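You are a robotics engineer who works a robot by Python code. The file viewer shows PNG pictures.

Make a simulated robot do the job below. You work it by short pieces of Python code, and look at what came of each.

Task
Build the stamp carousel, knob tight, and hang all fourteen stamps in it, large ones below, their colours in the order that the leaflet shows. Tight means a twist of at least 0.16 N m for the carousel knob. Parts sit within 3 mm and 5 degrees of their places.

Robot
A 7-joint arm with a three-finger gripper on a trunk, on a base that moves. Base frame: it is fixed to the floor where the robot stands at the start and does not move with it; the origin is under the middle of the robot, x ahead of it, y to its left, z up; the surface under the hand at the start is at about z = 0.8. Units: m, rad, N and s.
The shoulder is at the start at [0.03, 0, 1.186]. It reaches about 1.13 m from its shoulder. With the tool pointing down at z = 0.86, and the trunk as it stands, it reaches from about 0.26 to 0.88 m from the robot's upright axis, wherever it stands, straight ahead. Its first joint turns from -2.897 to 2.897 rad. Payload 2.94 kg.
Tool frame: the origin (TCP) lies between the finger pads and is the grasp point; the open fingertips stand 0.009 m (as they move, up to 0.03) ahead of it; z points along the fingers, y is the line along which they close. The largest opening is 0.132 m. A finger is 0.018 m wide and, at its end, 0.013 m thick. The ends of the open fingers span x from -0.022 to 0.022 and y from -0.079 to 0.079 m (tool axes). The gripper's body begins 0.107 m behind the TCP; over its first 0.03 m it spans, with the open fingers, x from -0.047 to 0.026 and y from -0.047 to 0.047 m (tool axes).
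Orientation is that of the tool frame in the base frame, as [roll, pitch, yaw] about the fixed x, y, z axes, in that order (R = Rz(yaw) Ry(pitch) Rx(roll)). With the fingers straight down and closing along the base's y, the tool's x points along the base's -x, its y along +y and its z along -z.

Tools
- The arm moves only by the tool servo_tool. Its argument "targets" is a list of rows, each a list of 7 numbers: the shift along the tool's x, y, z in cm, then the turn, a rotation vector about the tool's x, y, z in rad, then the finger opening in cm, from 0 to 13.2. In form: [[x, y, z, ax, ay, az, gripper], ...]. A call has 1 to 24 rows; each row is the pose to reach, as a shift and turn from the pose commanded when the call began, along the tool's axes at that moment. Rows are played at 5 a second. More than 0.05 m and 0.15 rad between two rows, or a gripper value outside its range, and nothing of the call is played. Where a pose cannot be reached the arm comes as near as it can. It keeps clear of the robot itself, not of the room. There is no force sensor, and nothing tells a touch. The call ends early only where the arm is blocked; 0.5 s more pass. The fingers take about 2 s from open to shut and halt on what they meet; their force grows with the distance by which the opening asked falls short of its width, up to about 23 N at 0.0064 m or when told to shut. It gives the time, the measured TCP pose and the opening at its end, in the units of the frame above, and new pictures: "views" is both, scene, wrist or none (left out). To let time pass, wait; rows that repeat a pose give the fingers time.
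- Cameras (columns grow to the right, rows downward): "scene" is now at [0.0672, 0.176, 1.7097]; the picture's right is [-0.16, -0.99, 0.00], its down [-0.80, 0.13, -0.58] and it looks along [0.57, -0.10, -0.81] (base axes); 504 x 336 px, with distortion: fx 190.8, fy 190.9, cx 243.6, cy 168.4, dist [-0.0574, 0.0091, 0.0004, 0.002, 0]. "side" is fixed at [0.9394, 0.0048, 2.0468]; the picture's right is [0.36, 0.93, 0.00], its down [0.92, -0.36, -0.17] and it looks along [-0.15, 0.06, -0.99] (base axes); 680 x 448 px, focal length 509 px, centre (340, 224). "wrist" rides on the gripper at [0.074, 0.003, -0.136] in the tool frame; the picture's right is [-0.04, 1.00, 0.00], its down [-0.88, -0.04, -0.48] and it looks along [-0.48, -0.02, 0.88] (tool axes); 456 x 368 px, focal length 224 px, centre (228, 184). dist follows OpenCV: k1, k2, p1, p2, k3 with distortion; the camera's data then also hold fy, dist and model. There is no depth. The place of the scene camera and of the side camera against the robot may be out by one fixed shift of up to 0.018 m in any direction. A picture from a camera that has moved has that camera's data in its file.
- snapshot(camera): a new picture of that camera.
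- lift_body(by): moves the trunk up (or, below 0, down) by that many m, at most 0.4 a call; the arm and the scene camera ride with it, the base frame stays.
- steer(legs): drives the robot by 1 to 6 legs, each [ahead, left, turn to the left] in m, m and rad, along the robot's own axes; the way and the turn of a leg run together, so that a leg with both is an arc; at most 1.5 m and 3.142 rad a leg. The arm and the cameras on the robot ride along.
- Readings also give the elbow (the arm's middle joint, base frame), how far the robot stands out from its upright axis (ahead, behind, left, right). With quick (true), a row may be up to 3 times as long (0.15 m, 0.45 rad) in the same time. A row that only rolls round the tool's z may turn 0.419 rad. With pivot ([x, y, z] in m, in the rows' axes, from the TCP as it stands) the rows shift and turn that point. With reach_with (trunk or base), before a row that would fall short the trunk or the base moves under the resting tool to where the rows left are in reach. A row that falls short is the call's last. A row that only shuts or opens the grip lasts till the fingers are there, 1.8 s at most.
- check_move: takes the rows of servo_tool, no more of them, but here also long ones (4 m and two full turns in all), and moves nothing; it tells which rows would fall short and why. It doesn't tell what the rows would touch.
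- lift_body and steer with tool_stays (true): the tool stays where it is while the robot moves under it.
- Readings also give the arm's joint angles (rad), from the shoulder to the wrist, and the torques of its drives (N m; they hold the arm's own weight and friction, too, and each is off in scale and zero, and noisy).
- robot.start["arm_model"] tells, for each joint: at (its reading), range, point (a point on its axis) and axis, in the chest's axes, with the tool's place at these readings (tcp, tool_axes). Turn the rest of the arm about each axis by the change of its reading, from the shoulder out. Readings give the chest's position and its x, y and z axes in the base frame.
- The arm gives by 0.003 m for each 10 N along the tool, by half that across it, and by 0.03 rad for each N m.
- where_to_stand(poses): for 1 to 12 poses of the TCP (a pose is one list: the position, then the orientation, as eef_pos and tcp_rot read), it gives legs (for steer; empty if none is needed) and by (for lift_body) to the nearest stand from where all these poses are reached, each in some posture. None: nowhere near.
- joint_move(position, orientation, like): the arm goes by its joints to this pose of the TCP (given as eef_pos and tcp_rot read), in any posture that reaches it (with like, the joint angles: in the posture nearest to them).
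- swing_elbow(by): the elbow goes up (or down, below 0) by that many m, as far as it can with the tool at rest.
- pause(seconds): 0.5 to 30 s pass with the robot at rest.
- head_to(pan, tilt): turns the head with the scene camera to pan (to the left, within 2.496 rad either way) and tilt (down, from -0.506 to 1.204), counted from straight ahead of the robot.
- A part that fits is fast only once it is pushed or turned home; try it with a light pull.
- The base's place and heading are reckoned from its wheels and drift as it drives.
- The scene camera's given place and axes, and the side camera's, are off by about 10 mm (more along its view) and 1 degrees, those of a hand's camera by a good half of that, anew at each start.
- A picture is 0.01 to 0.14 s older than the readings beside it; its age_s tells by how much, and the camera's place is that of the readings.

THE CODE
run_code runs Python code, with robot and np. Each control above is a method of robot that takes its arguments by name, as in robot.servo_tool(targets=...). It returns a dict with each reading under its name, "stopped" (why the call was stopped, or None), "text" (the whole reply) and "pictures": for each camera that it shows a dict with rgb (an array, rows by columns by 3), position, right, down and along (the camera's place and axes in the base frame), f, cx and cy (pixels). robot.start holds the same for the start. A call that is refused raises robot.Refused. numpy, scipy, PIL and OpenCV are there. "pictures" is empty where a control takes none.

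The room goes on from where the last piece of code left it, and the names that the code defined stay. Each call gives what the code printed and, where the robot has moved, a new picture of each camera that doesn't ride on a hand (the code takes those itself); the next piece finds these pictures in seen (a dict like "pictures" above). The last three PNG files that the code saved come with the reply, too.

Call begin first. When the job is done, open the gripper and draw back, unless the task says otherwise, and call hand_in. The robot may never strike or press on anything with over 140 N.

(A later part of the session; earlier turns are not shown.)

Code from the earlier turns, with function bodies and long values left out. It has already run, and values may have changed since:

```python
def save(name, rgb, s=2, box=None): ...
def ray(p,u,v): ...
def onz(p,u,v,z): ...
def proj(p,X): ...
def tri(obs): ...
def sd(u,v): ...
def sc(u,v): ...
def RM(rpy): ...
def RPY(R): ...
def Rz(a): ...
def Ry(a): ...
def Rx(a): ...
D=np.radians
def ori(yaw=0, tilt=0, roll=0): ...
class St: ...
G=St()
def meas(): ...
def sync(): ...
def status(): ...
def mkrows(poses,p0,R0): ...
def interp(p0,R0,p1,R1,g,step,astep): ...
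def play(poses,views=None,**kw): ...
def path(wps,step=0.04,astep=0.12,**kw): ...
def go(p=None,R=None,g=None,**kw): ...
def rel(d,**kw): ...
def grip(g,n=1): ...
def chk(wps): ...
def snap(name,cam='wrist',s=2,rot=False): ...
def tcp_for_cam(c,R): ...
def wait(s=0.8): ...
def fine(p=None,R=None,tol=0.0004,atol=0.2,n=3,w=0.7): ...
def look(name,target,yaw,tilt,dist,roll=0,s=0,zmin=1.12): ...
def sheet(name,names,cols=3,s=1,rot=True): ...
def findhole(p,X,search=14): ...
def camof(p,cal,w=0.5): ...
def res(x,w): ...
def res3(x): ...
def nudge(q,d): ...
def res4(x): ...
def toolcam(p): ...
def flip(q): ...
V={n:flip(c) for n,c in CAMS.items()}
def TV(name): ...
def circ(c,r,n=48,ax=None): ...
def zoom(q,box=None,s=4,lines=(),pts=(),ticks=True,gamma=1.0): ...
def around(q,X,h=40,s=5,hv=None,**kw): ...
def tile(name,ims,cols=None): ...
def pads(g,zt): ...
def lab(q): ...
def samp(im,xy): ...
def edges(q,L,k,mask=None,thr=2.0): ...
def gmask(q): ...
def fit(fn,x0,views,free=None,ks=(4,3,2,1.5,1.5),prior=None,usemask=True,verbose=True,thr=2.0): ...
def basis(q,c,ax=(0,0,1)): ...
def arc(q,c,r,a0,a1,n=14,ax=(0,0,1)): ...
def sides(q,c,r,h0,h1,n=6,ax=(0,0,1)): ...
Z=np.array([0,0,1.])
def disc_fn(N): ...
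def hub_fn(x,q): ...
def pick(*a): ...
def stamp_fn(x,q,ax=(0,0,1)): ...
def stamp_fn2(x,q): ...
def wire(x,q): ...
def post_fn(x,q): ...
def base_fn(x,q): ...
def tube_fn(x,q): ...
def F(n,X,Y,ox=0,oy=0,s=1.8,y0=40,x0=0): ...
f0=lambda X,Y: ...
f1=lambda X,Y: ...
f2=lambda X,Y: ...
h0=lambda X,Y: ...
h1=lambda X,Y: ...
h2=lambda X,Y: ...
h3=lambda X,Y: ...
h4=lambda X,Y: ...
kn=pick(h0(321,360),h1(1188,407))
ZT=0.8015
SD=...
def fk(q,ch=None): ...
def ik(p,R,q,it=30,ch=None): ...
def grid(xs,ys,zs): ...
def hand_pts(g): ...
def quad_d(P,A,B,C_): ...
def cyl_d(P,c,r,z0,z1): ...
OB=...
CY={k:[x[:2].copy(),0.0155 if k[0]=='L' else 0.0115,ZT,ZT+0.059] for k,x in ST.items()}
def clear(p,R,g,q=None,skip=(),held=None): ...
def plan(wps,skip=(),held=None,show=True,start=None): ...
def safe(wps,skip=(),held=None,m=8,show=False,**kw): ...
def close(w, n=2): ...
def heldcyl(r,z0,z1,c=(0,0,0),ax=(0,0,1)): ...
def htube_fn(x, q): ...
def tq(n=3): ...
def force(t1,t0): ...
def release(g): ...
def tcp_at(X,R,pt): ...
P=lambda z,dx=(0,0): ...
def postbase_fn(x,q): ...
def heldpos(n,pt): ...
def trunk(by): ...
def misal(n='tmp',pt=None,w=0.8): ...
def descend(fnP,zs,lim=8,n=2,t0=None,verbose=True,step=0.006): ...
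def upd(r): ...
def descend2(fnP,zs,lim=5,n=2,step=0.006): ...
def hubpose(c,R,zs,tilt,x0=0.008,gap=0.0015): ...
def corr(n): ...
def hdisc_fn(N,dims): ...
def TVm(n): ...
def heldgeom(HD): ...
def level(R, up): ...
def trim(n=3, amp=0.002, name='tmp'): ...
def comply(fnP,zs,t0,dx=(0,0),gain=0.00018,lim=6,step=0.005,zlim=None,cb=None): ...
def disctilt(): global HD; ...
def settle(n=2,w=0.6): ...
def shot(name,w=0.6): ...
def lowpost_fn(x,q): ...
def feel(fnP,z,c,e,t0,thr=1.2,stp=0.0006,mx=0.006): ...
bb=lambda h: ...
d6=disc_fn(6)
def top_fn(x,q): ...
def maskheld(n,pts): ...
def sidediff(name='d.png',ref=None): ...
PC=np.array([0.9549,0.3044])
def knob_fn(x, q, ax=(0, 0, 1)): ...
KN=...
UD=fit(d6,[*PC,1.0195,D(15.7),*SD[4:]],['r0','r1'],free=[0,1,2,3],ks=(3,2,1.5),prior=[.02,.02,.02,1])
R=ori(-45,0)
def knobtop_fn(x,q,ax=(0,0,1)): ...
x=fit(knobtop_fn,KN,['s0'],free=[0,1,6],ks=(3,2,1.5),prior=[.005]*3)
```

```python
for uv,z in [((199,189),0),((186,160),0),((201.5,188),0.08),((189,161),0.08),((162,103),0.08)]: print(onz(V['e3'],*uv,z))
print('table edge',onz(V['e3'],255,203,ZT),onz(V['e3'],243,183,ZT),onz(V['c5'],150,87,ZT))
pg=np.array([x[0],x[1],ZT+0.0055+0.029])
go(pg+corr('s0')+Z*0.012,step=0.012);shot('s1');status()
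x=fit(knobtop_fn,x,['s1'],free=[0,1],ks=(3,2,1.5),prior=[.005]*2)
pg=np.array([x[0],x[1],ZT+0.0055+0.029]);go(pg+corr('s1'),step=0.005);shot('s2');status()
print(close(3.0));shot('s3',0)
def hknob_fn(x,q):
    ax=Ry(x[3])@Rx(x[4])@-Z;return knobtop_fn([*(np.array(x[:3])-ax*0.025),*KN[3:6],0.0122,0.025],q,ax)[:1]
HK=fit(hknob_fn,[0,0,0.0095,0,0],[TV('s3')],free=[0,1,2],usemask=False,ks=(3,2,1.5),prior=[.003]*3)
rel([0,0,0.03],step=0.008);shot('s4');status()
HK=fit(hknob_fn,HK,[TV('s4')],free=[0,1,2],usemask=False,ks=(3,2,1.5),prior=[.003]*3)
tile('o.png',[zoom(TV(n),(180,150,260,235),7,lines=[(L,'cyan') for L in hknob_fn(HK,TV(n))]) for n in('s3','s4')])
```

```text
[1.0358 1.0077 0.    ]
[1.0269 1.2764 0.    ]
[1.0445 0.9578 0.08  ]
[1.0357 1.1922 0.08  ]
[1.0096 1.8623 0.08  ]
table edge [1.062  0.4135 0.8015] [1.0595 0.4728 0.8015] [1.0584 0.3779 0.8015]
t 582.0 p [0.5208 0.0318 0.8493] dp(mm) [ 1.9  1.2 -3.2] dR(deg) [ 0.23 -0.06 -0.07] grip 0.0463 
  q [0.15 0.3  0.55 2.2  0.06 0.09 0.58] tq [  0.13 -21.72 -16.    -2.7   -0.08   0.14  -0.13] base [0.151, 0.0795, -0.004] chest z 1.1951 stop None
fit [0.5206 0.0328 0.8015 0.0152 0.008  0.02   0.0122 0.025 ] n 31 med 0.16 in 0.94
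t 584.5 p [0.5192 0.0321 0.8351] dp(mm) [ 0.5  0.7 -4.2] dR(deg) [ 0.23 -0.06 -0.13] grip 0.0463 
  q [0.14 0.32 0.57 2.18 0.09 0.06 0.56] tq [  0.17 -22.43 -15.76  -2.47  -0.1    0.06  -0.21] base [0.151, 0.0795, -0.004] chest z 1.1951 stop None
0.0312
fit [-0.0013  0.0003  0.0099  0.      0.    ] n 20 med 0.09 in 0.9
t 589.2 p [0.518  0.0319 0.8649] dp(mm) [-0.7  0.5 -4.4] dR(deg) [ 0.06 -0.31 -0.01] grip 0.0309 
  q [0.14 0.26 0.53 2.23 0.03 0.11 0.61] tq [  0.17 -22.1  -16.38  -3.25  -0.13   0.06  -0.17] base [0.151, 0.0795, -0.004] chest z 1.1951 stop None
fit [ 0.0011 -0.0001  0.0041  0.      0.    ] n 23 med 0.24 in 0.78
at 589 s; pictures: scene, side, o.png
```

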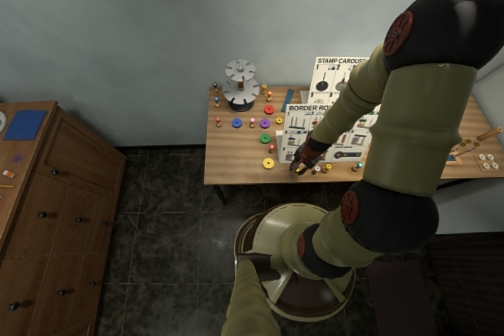

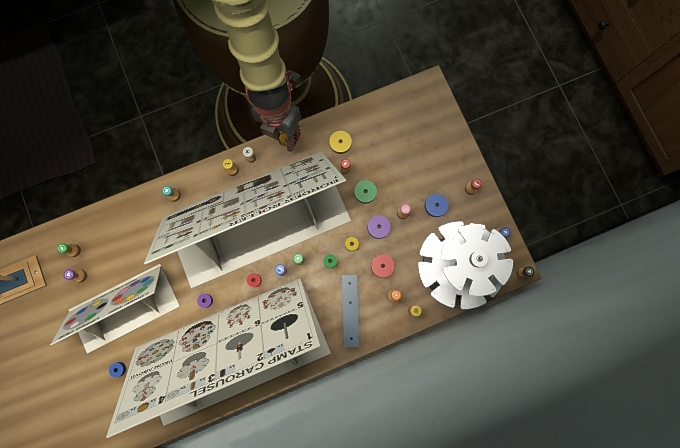

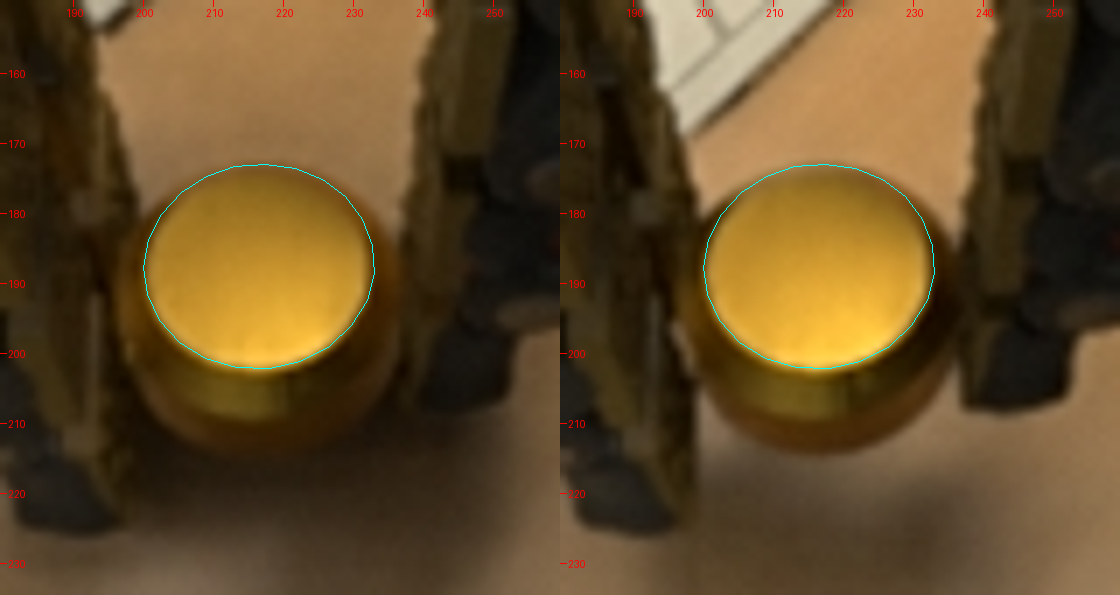

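```python
OB['wall']=lambda P:1.070-0.0385*(P[:,1]-0.3)-P[:,0]
del CY['knob']
for k in('post','base','dark','lowdisc','lowhub','light','updisc','uphub'): CY[k][0]=PC
botT=np.array([-0.0003,0.0002,0.034]);H=heldcyl(0.0155,0.009,0.034)
R=ori(110,0)
safe([([0.50,0.05,1.0],None),([0.54,0.2,1.12],ori(0,0)),([0.80,0.28,1.17],ori(70,0)),(P(1.125),R)],held=H,show=True)
trim(2);shot('t0');status()
def up_fn(x,q):
    c=np.array(x[:3]);return d6(x,q)+[arc(q,c+Z*0.0185,0.0158,0,360,24)]
maskheld('t0',H)
x=fit(up_fn,UD,['t0'],free=[0,1,2,3],ks=(3,2,1.5),prior=[.02,.02,.02,1]);print(heldpos('t0',botT))
go(P(1.062),step=0.015);shot('t1');maskheld('t1',H)
x1=fit(up_fn,x,['t1'],free=[0,1,2,3],ks=(3,2,1.5),prior=[.02,.02,.02,1]);print(heldpos('t1',botT))
tile('o.png',[zoom(n,(130,140,320,320),4,lines=[(L,'cyan') for L in up_fn(xx,V[n])],pts=[[*xx[:2],1.054]]) for n,xx in(('t0',x),('t1',x1))])
```

```text
clear mm [(34.9, ('body', 'BRrib1')), (37.7, ('fing', 'BRrib1')), (43.5, ('fing', 'BR')), (52.6, ('j6', 'wall')), (53.3, ('fing', 'table'))] ikerr 0.0002 q [-0.28  1.04 -0.14  0.75 -0.    1.49 -1.64]
trim [-1.   0.7 -0.6] sd [0.3 0.  0.8] [ 6.3 -5.5  3.2]
t 603.1 p [0.9558 0.3047 1.1584] dp(mm) [ 0.6  0.5 -0.6] dR(deg) [-0.25  0.19 -0.19] grip 0.0309 
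  q [-0.28  0.97 -0.09  0.79 -0.    1.47 -1.63] tq [  0.27 -45.86 -28.88 -14.01  -0.16   0.16  -0.18] base [0.151, 0.0795, -0.004] chest z 1.1945 stop None
fit [0.9548 0.3042 1.0205 0.2919 0.0725 0.042  0.006 ] n 65 med 0.21 in 0.97
[0.9555 0.3042 1.1247]
fit [0.9539 0.3049 1.0199 0.2881 0.0725 0.042  0.006 ] n 67 med 0.23 in 0.97
[0.9531 0.3039 1.0621]
at 606 s; pictures: scene, side, o.png
```

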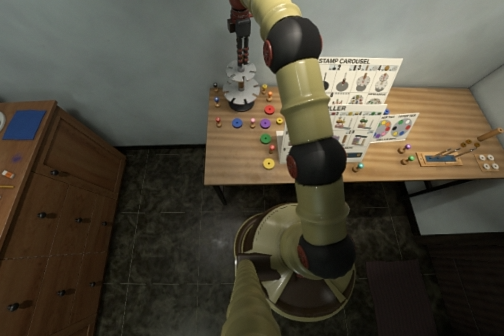

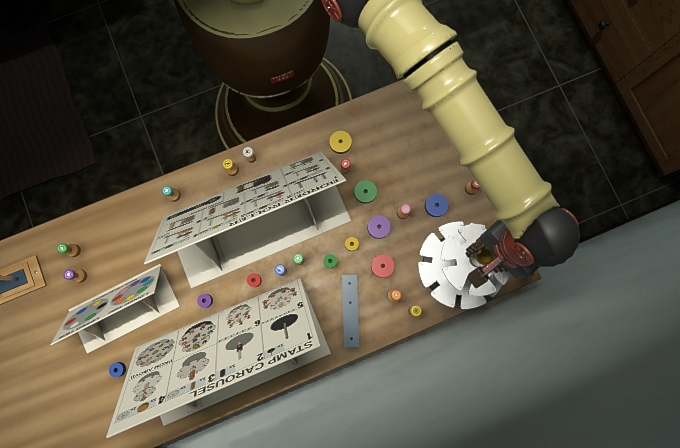

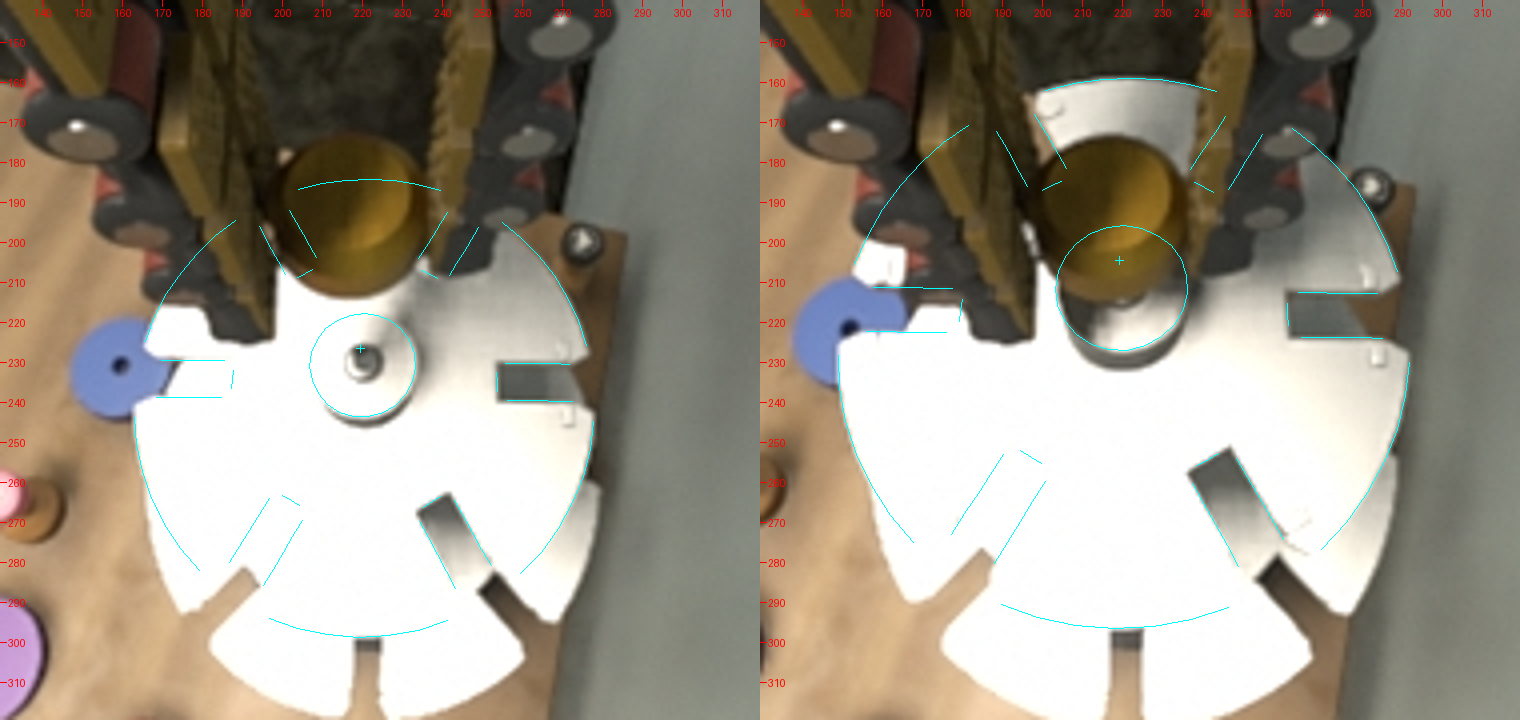

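```python
dx=np.array([0.0012,0.0011]);go(P(1.060,dx));shot('t2');maskheld('t2',H)
x1=fit(up_fn,x1,['t2'],free=[0,1,2,3],ks=(3,2,1.5),prior=[.02,.02,.02,1]);e=heldpos('t2',botT)[:2]-x1[:2]-[0.0005,0.0002];print(e*1e3)
dx=dx-e*0.7
tfree=tq(4);print(tfree)
dx,z,ok=comply(P,np.arange(1.057,1.037,-0.0012),tfree,dx=dx,zlim=3,lim=7)
shot('t3',0);print(heldpos('t3',botT));zoom('t3',(170,150,280,260),6).save('o.png')
```

```text
fit [0.9543 0.3045 1.0209 0.2907 0.0725 0.042  0.006 ] n 75 med 0.29 in 0.88
[ 0.039  -0.0205]
[  0.0925 -45.51   -29.2275 -13.8475  -0.1225   0.16    -0.135 ]
1.057 F [-0.1  0.   0.3] dx [1.2 1.1] dp [-0.9 -0.2  0.5] 
1.0558 F [ 0.  -0.  -0.2] dx [1.2 1.1] dp [-0.5  1.1 -0.3] 
1.0546 F [-0. -0. -0.] dx [1.2 1.1] dp [-1.7  0.4  0. ] 
1.0534 F [ 0.4 -0.5  1.2] dx [1.2 1.1] dp [-1.8  1.   1.3] 
1.0522 F [ 0.2 -1.2  4.6] dx [1.2 1.1] dp [-1.8  1.1  2.5] 
force limit
[0.9549 0.3056 1.0542]
at 617 s; pictures: scene, side, o.png
```

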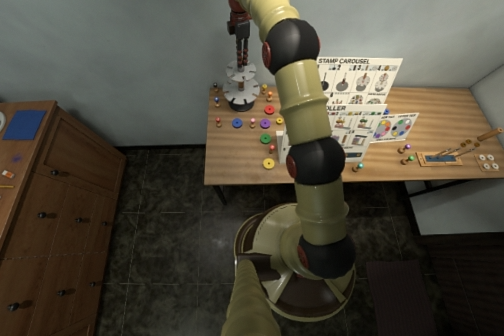

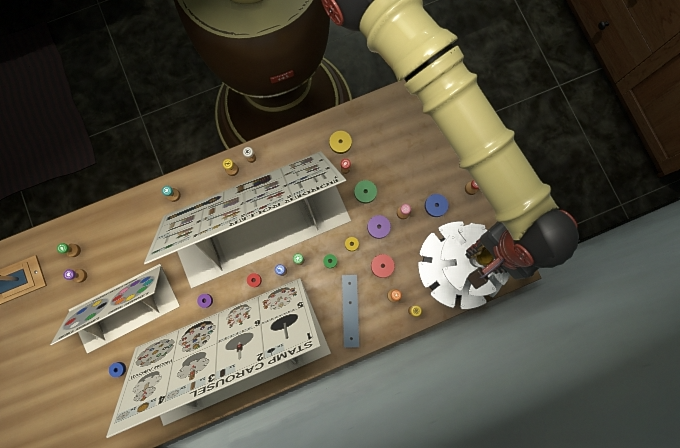

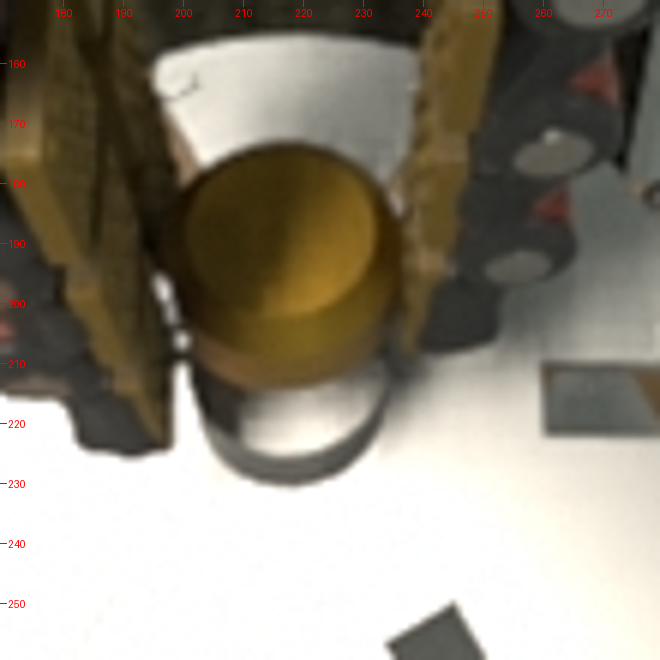

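```python
def PK(z,dx,yaw): return tcp_at([*(PC+dx),z],ori(yaw,0),botT)
zc=1.0524
def turn(y0,y1,z0,z1,dx,stp=10):
    n=max(1,int(np.ceil(abs(y1-y0)/stp)))
    return play([(PK(z0+(z1-z0)*i/n,dx,y0+(y1-y0)*i/n),ori(y0+(y1-y0)*i/n,0),G.g) for i in range(1,n+1)])
def kstate(tag,n=2):
    t=tq(n);f=force(t,tfree);shot('tmp',0);b=heldpos('tmp',botT)
    print(tag,'F',f.round(1),'t7',round(t[6],2),'bot',((b-[*PC,1.0])*1e3).round(1),'cmdz',round(G.p[2]-0.034,4),'gw',G.last['grip_width']);return f,t,b
yaw=110
for y in (80,40,0,-40,-80,-120):
    turn(yaw,y,zc,zc,dx);yaw=y;f,t,b=kstate(y)
    if np.linalg.norm(f[:2])>5: break
    if f[2]<2: zc-=0.0006
shot('t4',0);zoom('t4',(170,150,280,260),6).save('o.png')
```

```text
80 F [ 0.3 -0.6  5.4] t7 -0.1 bot [ 0.5  1.6 54.7] cmdz 1.0524 gw 0.0309
40 F [ 0.4 -1.   5.8] t7 -0.13 bot [ 0.6  1.7 54.7] cmdz 1.0524 gw 0.0309
0 F [ 0.5 -1.   5.8] t7 -0.18 bot [ 2.3  1.6 54.2] cmdz 1.0524 gw 0.0309
-40 F [-0.4 -1.   6.5] t7 -0.13 bot [ 1.3 -0.1 55.1] cmdz 1.0524 gw 0.0309
-80 F [-2.9 -0.5 -1.5] t7 -0.14 bot [-0.  -0.2 51.9] cmdz 1.0524 gw 0.0309
-120 F [-2.4 -2.   0.1] t7 -0.17 bot [ 0.9  0.5 52.4] cmdz 1.0518 gw 0.0309
at 630 s; pictures: scene, side, o.png
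```

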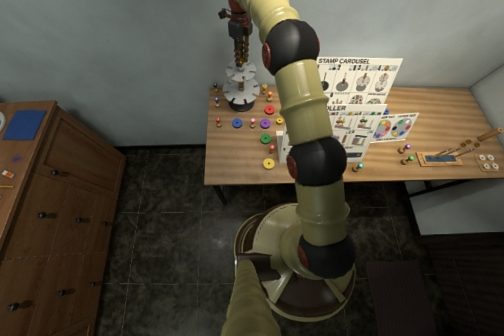

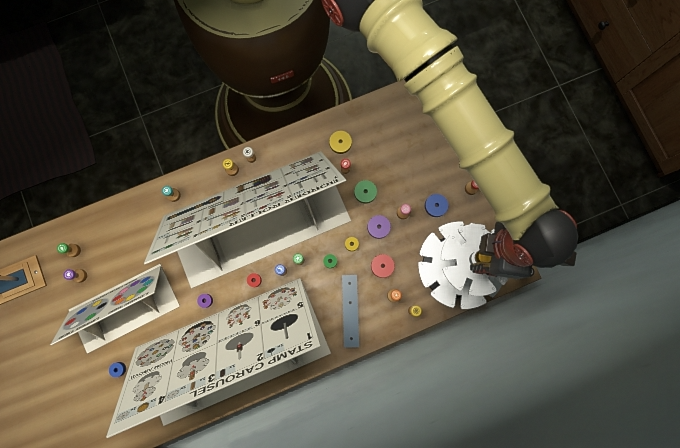

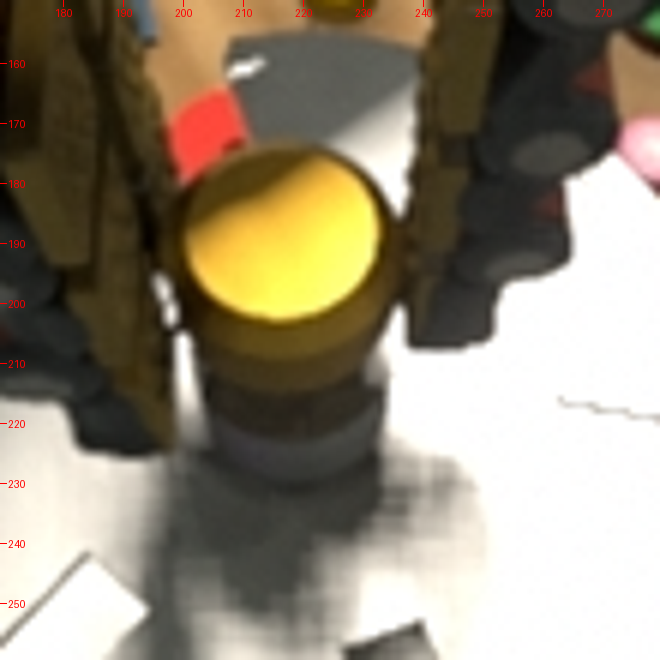

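```python
R=ori(yaw,0);dx=dx+[-0.0005,-0.0004]
dx,z,ok=comply(P,np.arange(1.0515,1.037,-0.001),tfree,dx=dx,zlim=3.5,lim=8);zc=z
kstate('x');shot('t5',0);zoom('t5',(170,150,280,260),6).save('o.png')
```

```text
1.0515 F [-0.4 -0.2 -0.3] dx [0.7 0.7] dp [-1.4  0.6 -0.7] 
1.0505 F [-0.4 -0.1 -0.1] dx [0.7 0.7] dp [-1.4  0.6  0.3] 
1.0495 F [-1.8 -0.3 -0. ] dx [0.7 0.7] dp [-0.2  0.  -0.7] 
1.0485 F [-0.7  0.7 -0.3] dx [0.5 0.7] dp [ 0.4 -0.6  0.5] 
1.0475 F [-0.4  3.3 -0.2] dx [0.5 0.7] dp [-0.8 -0.8 -0.5] 
1.0465 F [-2.7  2.9  0.5] dx [0.5 1.2] dp [-0.8 -1.2  0.5] 
1.0455 F [-0.1  0.1  3.6] dx [0.1 1.6] dp [-0.4 -1.5  1.5] 
force limit
x F [-0.  -0.4  4. ] t7 -0.2 bot [-0.1  0.1 46.9] cmdz 1.0455 gw 0.0309
at 641 s; pictures: scene, side, o.png
```

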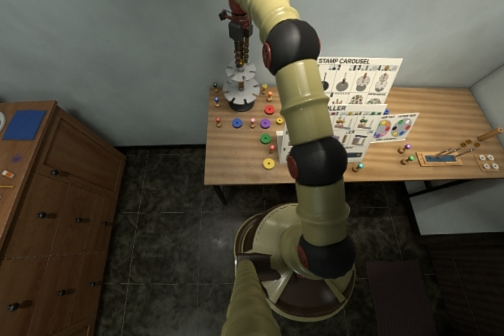

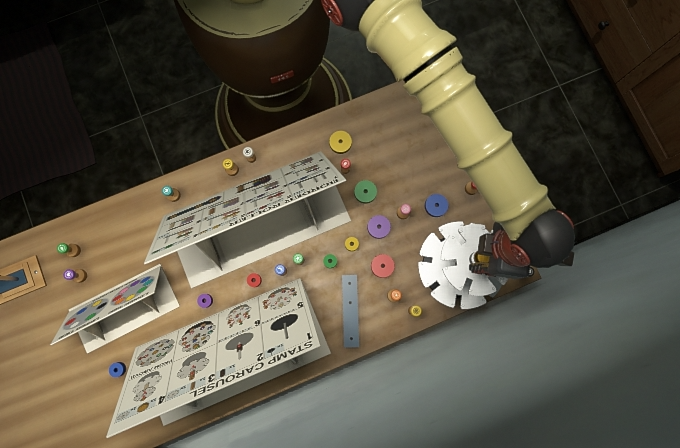

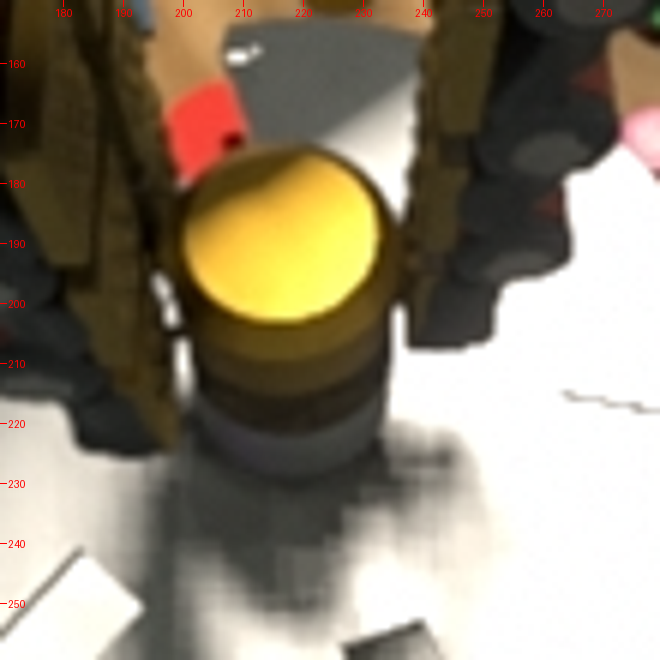

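```python
zk=1.047
go(PK(zk,dx,yaw));release(4.4)
def knobseen(n='tmp'):
    shot(n);h=fit(hknob_fn,[0,0,0.009,0,0],[TV(n)],free=[0,1],usemask=False,ks=(3,2,1.5),prior=[.003]*2,verbose=False);return h[:2]*1e3,fit.q
print(knobseen())
turn(yaw,0,zk,zk,dx,20);print(knobseen('u0'));turn(0,125,zk,zk,dx,20);yaw=125;print(knobseen('u1'))
tfree=tq(3);print(tfree)
print(close(3.05));kstate('gripped')
zc=zk-0.0012;go(PK(zc,dx,yaw));kstate('pressed')
for y in (85,45,0,-40,-80,-125):
    turn(yaw,y,zc,zc,dx);yaw=y;f,t,b=kstate(y)
    if np.linalg.norm(f[:2])>7 or abs(t[6]-tfree[6])>0.25: break
    if f[2]<2.5: zc-=min(0.001,(3.5-f[2])/3000)
    dx=dx+np.clip(0.00012*np.sign(f[:2])*np.maximum(np.abs(f[:2])-0.7,0),-0.0005,0.0005)
shot('u2',0);tile('o.png',[zoom(n,(170,150,280,260),5) for n in('u0','u1','u2')]);print(dx)
```

```text
(array([-0.6572,  0.1275]), (22, np.float64(0.9545454545454546)))
(array([-0.7668, -1.6597]), (19, np.float64(0.7368421052631579)))
(array([-0.0774,  0.9057]), (19, np.float64(0.47368421052631576)))
[  0.2067 -44.2233 -28.5567 -13.3233  -0.1267   0.1533  -0.16  ]
0.0307
gripped F [-3.1 -0.9  0.1] t7 -0.16 bot [-2.   1.1 46.7] cmdz 1.047 gw 0.0307
pressed F [-3.4 -0.8  1.7] t7 -0.16 bot [-1.9  1.1 46.7] cmdz 1.0458 gw 0.0307
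85 F [1.2 2.5 2.7] t7 -0.18 bot [-0.3  2.1 46.7] cmdz 1.0458 gw 0.0307
45 F [ 5.3 -1.5  2.7] t7 -0.16 bot [ 0.3  1.4 47.4] cmdz 1.0458 gw 0.0307
0 F [ 4.7 -3.6  3.4] t7 -0.16 bot [ 1.1 -0.9 47. ] cmdz 1.0458 gw 0.0307
-40 F [ 1.  -6.7  2.2] t7 -0.12 bot [ 0.9 -1.5 45.9] cmdz 1.0458 gw 0.0307
-80 F [-2.2 -6.3  4.2] t7 -0.13 bot [-0.4 -1.9 46.6] cmdz 1.0454 gw 0.0307
-125 F [-5.2 -3.3  4.3] t7 -0.09 bot [-2.3 -1.7 46.5] cmdz 1.0454 gw 0.0307
[0.0005 0.    ]
at 670 s; pictures: scene, side, o.png
```

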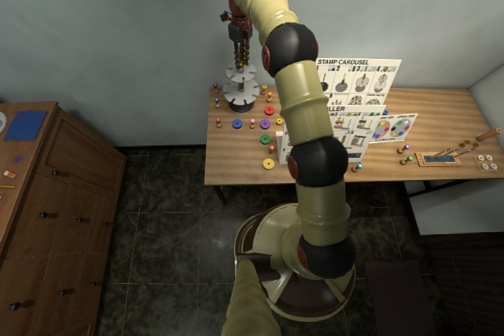

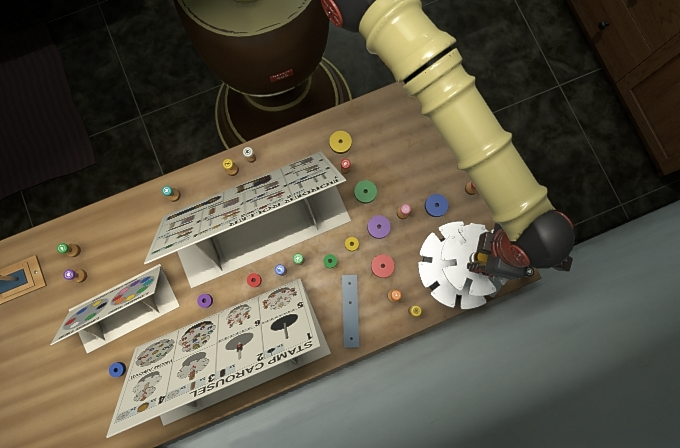

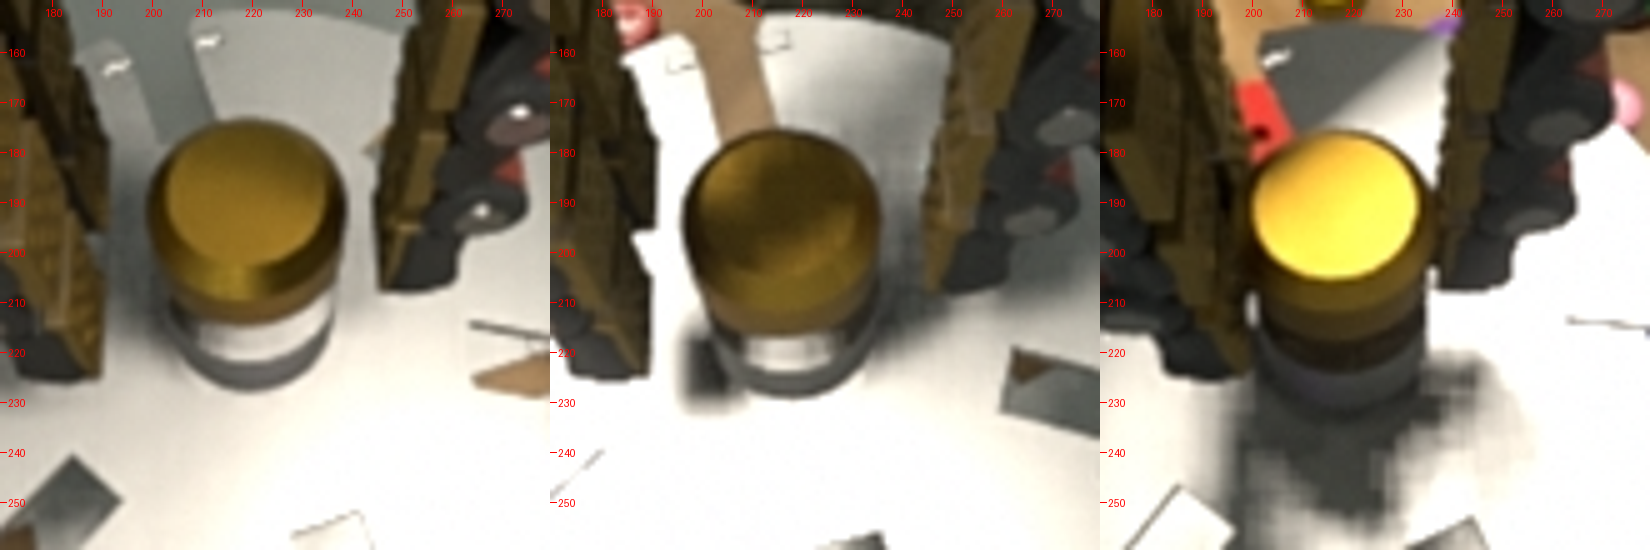

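```python
go(PK(zc+0.0025,dx+[-0.0006,-0.0004],yaw),step=0.002);kstate('pull')
go(PK(zc+0.001,dx+[-0.0006,-0.0004],yaw));release(4.4)
zk=1.0465;dx=np.array([0.001,0.001]);rows=[];TF={}
for y in (-125,-85,-45,0,45,85,125,85,45,0,-45,-85,-125):
    turn(yaw,y,zk,zk,dx,20);yaw=y;shot('tmp');maskheld('tmp',H)
    x=fit(d6,UD,['tmp'],free=[0,1,3],ks=(4,3,2,1.5),prior=[.02,.02,1],verbose=False);UD[3]=x[3]
    b=heldpos('tmp',botT);rows.append([y,*((b[:2]-PC)*1e3),*((b[:2]-x[:2])*1e3),np.degrees(x[3]),*fit.q]);TF.setdefault(y,[]).append(tq(2))
print(np.array(rows).round(2))
```

```text
pull F [-3.  -1.5 -0.4] t7 -0.2 bot [-2.5 -2.  45.9] cmdz 1.0479 gw 0.0307
[[-125.     -0.98    0.35    1.13    0.51   16.85   68.      0.81]
 [ -85.      0.79    1.48    1.51    0.67   16.39   65.      0.69]
 [ -45.      1.44    0.58    1.49    1.04   16.16   61.      0.7 ]
 [   0.      0.02    0.27    0.06   -0.21   15.95   56.      0.64]
 [  45.      0.8     0.66    0.88   -0.31   16.66   63.      0.62]
 [  85.      0.66   -0.32    1.29   -0.44   15.97   57.      0.61]
 [ 125.      1.9     0.44    2.     -0.4    16.48   63.      0.84]
 [  85.     -0.5     0.42    0.41   -0.22   15.82   56.      0.82]
 [  45.     -0.25    0.99    0.      0.16   16.57   61.      0.52]
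 [   0.     -0.32    1.52   -0.67    0.72   16.14   55.      0.62]
 [ -45.      0.33    1.2     0.72    0.83   16.59   62.      0.65]
 [ -85.      0.53    0.14    0.79    0.49   15.77   57.      0.77]
 [-125.      1.2     0.9     1.64   -0.02   16.76   68.      0.75]]
at 716 s; pictures: scene, side
```

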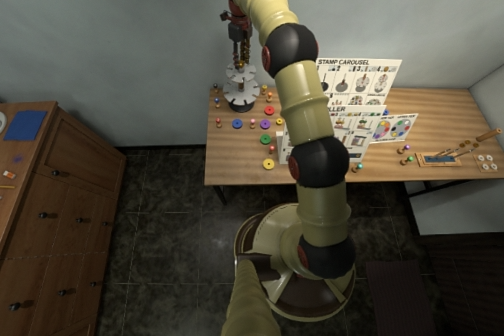

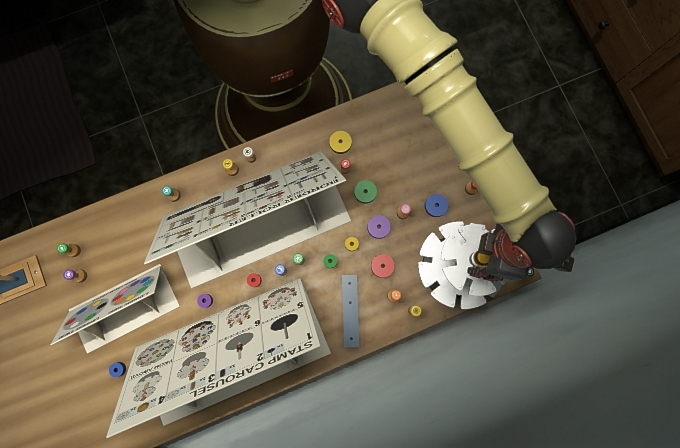

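```python
TFY=sorted(TF);TFV=np.array([np.mean(TF[y],0) for y in TFY]);print(TFV)
def tf_at(y): return np.array([np.interp(y,TFY,TFV[:,i]) for i in range(7)])
def kstate(tag,n=2):
    t=tq(n);f=force(t,tf_at(yaw));shot('tmp',0);b=heldpos('tmp',botT)
    print(tag,'F',f.round(1),'t7',round(t[6],2),'bot',((b-[*PC,1.0])*1e3).round(1),'cmdz',round(G.p[2]-0.034,4),'gw',G.last['grip_width']);return f,t,b
def centre(n=2):
    global dx
    for i in range(n):
        shot('tmp');maskheld('tmp',H);x=fit(d6,UD,['tmp'],free=[0,1,3],ks=(4,3,2,1.5),prior=[.02,.02,1],verbose=False)
        e=heldpos('tmp',botT)[:2]-x[:2]
        if np.linalg.norm(e)<0.0005: break
        dx=dx-0.7*e;go(PK(zk,dx,yaw))
    return (e*1e3).round(1),np.degrees(x[3]).round(1)
def stroke(ys=(85,45,0,-45,-85,-125),tlim=0.2):
    global yaw,dx,zk,zc
    dx=np.array([0.0002,0.0008]);turn(yaw,125,zk,zk,dx,20);yaw=125;print('centre',centre(3))
    close(3.05);zc=zk-0.0010;go(PK(zc,dx,yaw));f,t,b=kstate('pressed');hit=False
    for y in ys:
        turn(yaw,y,zc,zc,dx);yaw=y;f,t,b=kstate(y)
        if np.linalg.norm(f[:2])>8 or abs(t[6]-tf_at(y)[6])>tlim: hit=True;break
        if f[2]<2.5: zc-=min(0.001,(3.5-f[2])/3000)
        dx=dx+np.clip(0.00010*np.sign(f[:2])*np.maximum(np.abs(f[:2])-0.7,0),-0.0005,0.0005)
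    zk=zc+0.001
    if not hit: go(PK(zk,dx,yaw));release(4.4)
    return hit
if not stroke(): stroke()
shot('u3');zoom('u3',(170,150,280,260),5).save('o.png')
```

```text
[[  0.015  -44.405  -28.8925 -13.42    -0.17     0.055   -0.155 ]
 [  0.1775 -44.4975 -28.8675 -13.4475  -0.0725   0.045   -0.155 ]
 [ -0.01   -44.525  -28.93   -13.315   -0.035    0.08    -0.1275]
 [  0.035  -44.3225 -28.78   -13.26    -0.01     0.1175  -0.1425]
 [  0.075  -44.1925 -28.8025 -13.31    -0.0525   0.18    -0.1325]
 [ -0.0475 -44.35   -28.5875 -13.2975  -0.0975   0.1575  -0.125 ]
 [  0.17   -44.23   -28.705  -13.32    -0.105    0.135   -0.125 ]]
centre (array([ 0.4, -0.1]), np.float64(16.6))
pressed F [0.4 0.8 3.1] t7 -0.15 bot [-1.  -0.3 47. ] cmdz 1.0455 gw 0.0308
85 F [ 1.  -1.9  2.7] t7 -0.15 bot [ 0.6  0.8 46.5] cmdz 1.0455 gw 0.0308
45 F [ 0.8 -1.9  4.7] t7 -0.13 bot [ 0.5  0.2 46.7] cmdz 1.0455 gw 0.0308
0 F [ 0.8 -1.5  2.5] t7 -0.13 bot [ 0.4  0.3 46.6] cmdz 1.0455 gw 0.0308
-45 F [ 0.9 -1.2  3. ] t7 -0.14 bot [-0.1 -1.1 46.3] cmdz 1.0455 gw 0.0308
-85 F [ 1.  -1.5  3.2] t7 -0.13 bot [-0.5 -0.6 45.8] cmdz 1.0455 gw 0.0308
-125 F [1.3 2.1 1.1] t7 -0.2 bot [-0.4 -1.6 46.5] cmdz 1.0455 gw 0.0308
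centre (array([ 0. , -0.1]), np.float64(16.4))
pressed F [1.1 2.4 2.4] t7 -0.22 bot [-1.   0.4 45.2] cmdz 1.0447 gw 0.0308
85 F [1.2 3.2 2.7] t7 -0.09 bot [-0.5  1.  45.2] cmdz 1.0447 gw 0.0308
45 F [ 1.3 -0.8  2.6] t7 -0.14 bot [ 0.1  0.5 44.5] cmdz 1.0447 gw 0.0308
0 F [ 3.9 -0.3  2.1] t7 -0.11 bot [ 0.6  0.  44.9] cmdz 1.0447 gw 0.0308
-45 F [-0.  -3.   3.3] t7 -0.1 bot [-0.3 -0.4 45.1] cmdz 1.0442 gw 0.0308
-85 F [ 0.5 -2.8  2.9] t7 -0.12 bot [ 0.  -0.6 45.1] cmdz 1.0442 gw 0.0308
-125 F [-2.1 -3.2  3.5] t7 -0.15 bot [-1.4 -1.  44.8] cmdz 1.0442 gw 0.0308
at 767 s; pictures: scene, side, o.png
```

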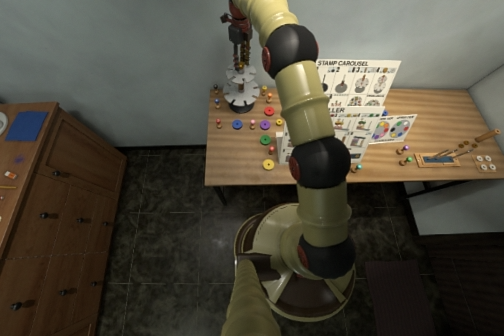

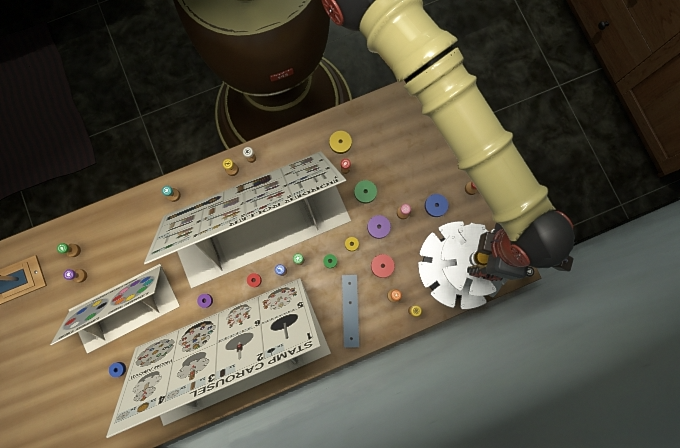

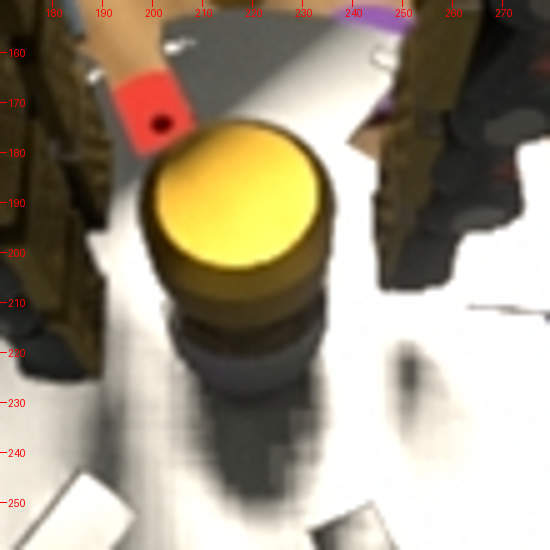

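```python
def stroke(ys=tuple(np.linspace(125,-125,11)[1:]),tlim=0.11,gask=2.72):
    global yaw,dx,zk,zc
    dx=np.array([0.0002,0.0005]);turn(yaw,125,zk,zk,dx,20);yaw=125;c=centre(3)
    play([(G.p,G.R,3.4),(G.p,G.R,gask),(G.p,G.R,gask)]);zc=zk-0.0007;go(PK(zc,dx,yaw));hit=False;L=[]
    for y in ys:
        z1=zc-abs(yaw-y)/360*0.001;turn(yaw,y,zc,z1,dx,9);yaw=y;zc=z1
        t=tq(2);f=force(t,tf_at(y));t7=t[6]+0.14;L.append([*f,t7,meas()[0][2]-0.034])
        if abs(t7)>tlim:
            t7=tq(4)[6]+0.14
            if abs(t7)>tlim: hit=True;break
        if np.linalg.norm(f[:2])>8: hit=True;break
        zc+=np.clip((f[2]-2)/8000,-0.0003,0.0003)
        dx=dx+np.clip(0.00008*np.sign(f[:2])*np.maximum(np.abs(f[:2])-0.7,0),-0.0004,0.0004)
    L=np.array(L);print('centre',c,'Fxy max',np.abs(L[:,:2]).max().round(1),'Fz',L[:,2].mean().round(1),'z',L[:,4].mean().round(4),'t7',L[:,3].round(2),'yaw',yaw)
    zk=zc+0.0007
    if not hit: go(PK(zk,dx,yaw));release(4.4)
    return hit
for i in range(5):
    if stroke(): break
shot('u4');zoom('u4',(170,150,280,260),5).save('o.png');print(zk)
```

```text
centre (array([-1. , -0.1]), np.float64(16.9)) Fxy max 3.3 Fz 1.9 z 1.0449 t7 [ 0.02  0.03  0.01 -0.02  0.05 -0.02 -0.07  0.01 -0.05  0.02] yaw -125.0
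centre (array([-0.5, -0.2]), np.float64(16.7)) Fxy max 3.3 Fz 1.5 z 1.0438 t7 [ 0.01 -0.05 -0.04  0.   -0.06  0.01 -0.03  0.01 -0.02 -0.02] yaw -125.0
centre (array([0.3, 0.2]), np.float64(16.6)) Fxy max 4.6 Fz 1.5 z 1.0426 t7 [ 0.03 -0.01  0.01  0.01  0.    0.07  0.06  0.01  0.08  0.02] yaw -125.0
centre (array([ 0.2, -0. ]), np.float64(16.8)) Fxy max 3.2 Fz 0.0 z 1.0398 t7 [-0.02  0.16 -0.01  0.03  0.09 -0.03  0.03  0.01  0.09  0.11] yaw -125.0
centre (array([ 0.4, -0.2]), np.float64(16.4)) Fxy max 3.4 Fz 0.6 z 1.0365 t7 [ 0.01  0.12  0.1   0.01  0.02  0.02  0.    0.09 -0.01  0.02] yaw -125.0
1.0361068501777675
at 931 s; pictures: scene, side, o.png
```

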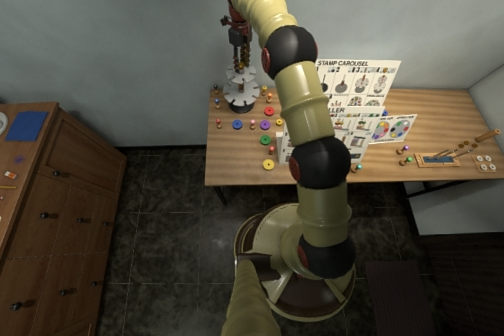

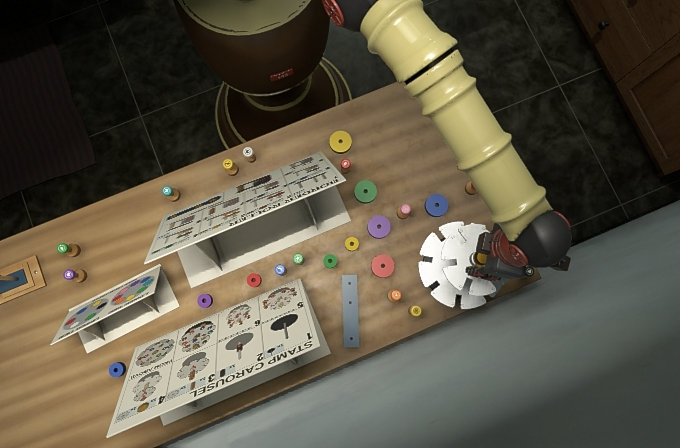

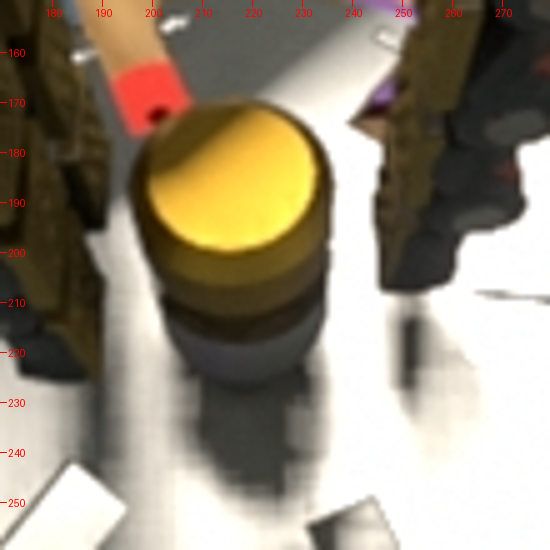

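```python
go(PK(1.11,dx,yaw),step=0.015);turn(yaw,16,1.11,1.11,dx,20);yaw=16
CY['knob']=[PC,0.0155,1.04,1.068]
safe([([0.89,0.285,1.13],ori(16,20),8),([0.875,0.282,1.065],ori(16,40))],show=True);shot('v0');status()
safe([([0.86,0.30,1.062],ori(0,56))],show=True);shot('v1');status()
ims=[]
for n in('v0','v1'):
    q=V[n];x=fit(knob_fn,[*PC,1.0425,*KN[3:]],[n],free=[2],ks=(3,2,1.5),prior=[.005])
    ims+=[around(n,[*PC,1.045],24,12),around(n,[*PC,1.045],24,12,lines=[(L,'cyan') for L in knob_fn(x,q)+[arc(q,x[:3],0.009,-80,80),arc(q,[*PC,1.0385],0.0158,-120,120)]])]
tile('o.png',ims,2)
```

```text
clear mm [(20.0, ('fing', 'updisc')), (46.0, ('fing', 'knob')), (52.4, ('fing', 'uphub')), (58.5, ('fing', 'post')), (78.8, ('body', 'wall'))] ikerr 0.0001 q [-0.28  0.19  0.64  1.56 -0.01  0.04  0.01]
t 937.6 p [0.8737 0.2826 1.0647] dp(mm) [-1.3  0.6 -0.3] dR(deg) [-0.07 -0.01 -0.33] grip 0.0797 
  q [-0.28  0.17  0.67  1.54 -0.16  0.06  0.16] tq [  0.45 -29.73 -26.41 -11.62   0.03  -1.25  -0.1 ] base [0.151, 0.0795, -0.004] chest z 1.2073 stop None
clear mm [(19.7, ('fing', 'updisc')), (49.8, ('fing', 'knob')), (54.2, ('fing', 'uphub')), (60.1, ('fing', 'post'))] ikerr 0.0018 q [-0.44 -0.33  1.66  0.9  -1.62  0.36  1.89]
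t 940.6 p [0.8601 0.2999 1.0612] dp(mm) [ 0.1 -0.1 -0.8] dR(deg) [-0.34  0.25 -0.07] grip 0.0797 
  q [-0.45 -0.31  1.46  1.08 -1.61  0.37  1.87] tq [ -0.21 -23.54 -29.19 -13.32  -0.73   0.59  -0.09] base [0.151, 0.0795, -0.004] chest z 1.167 stop None
fit [0.9549 0.3044 1.0426 0.0152 0.008  0.02   0.012  0.025 ] n 47 med 0.29 in 0.85
fit [0.9549 0.3044 1.0426 0.0152 0.008  0.02   0.012  0.025 ] n 45 med 0.37 in 0.82
at 941 s; pictures: scene, side, o.png
```

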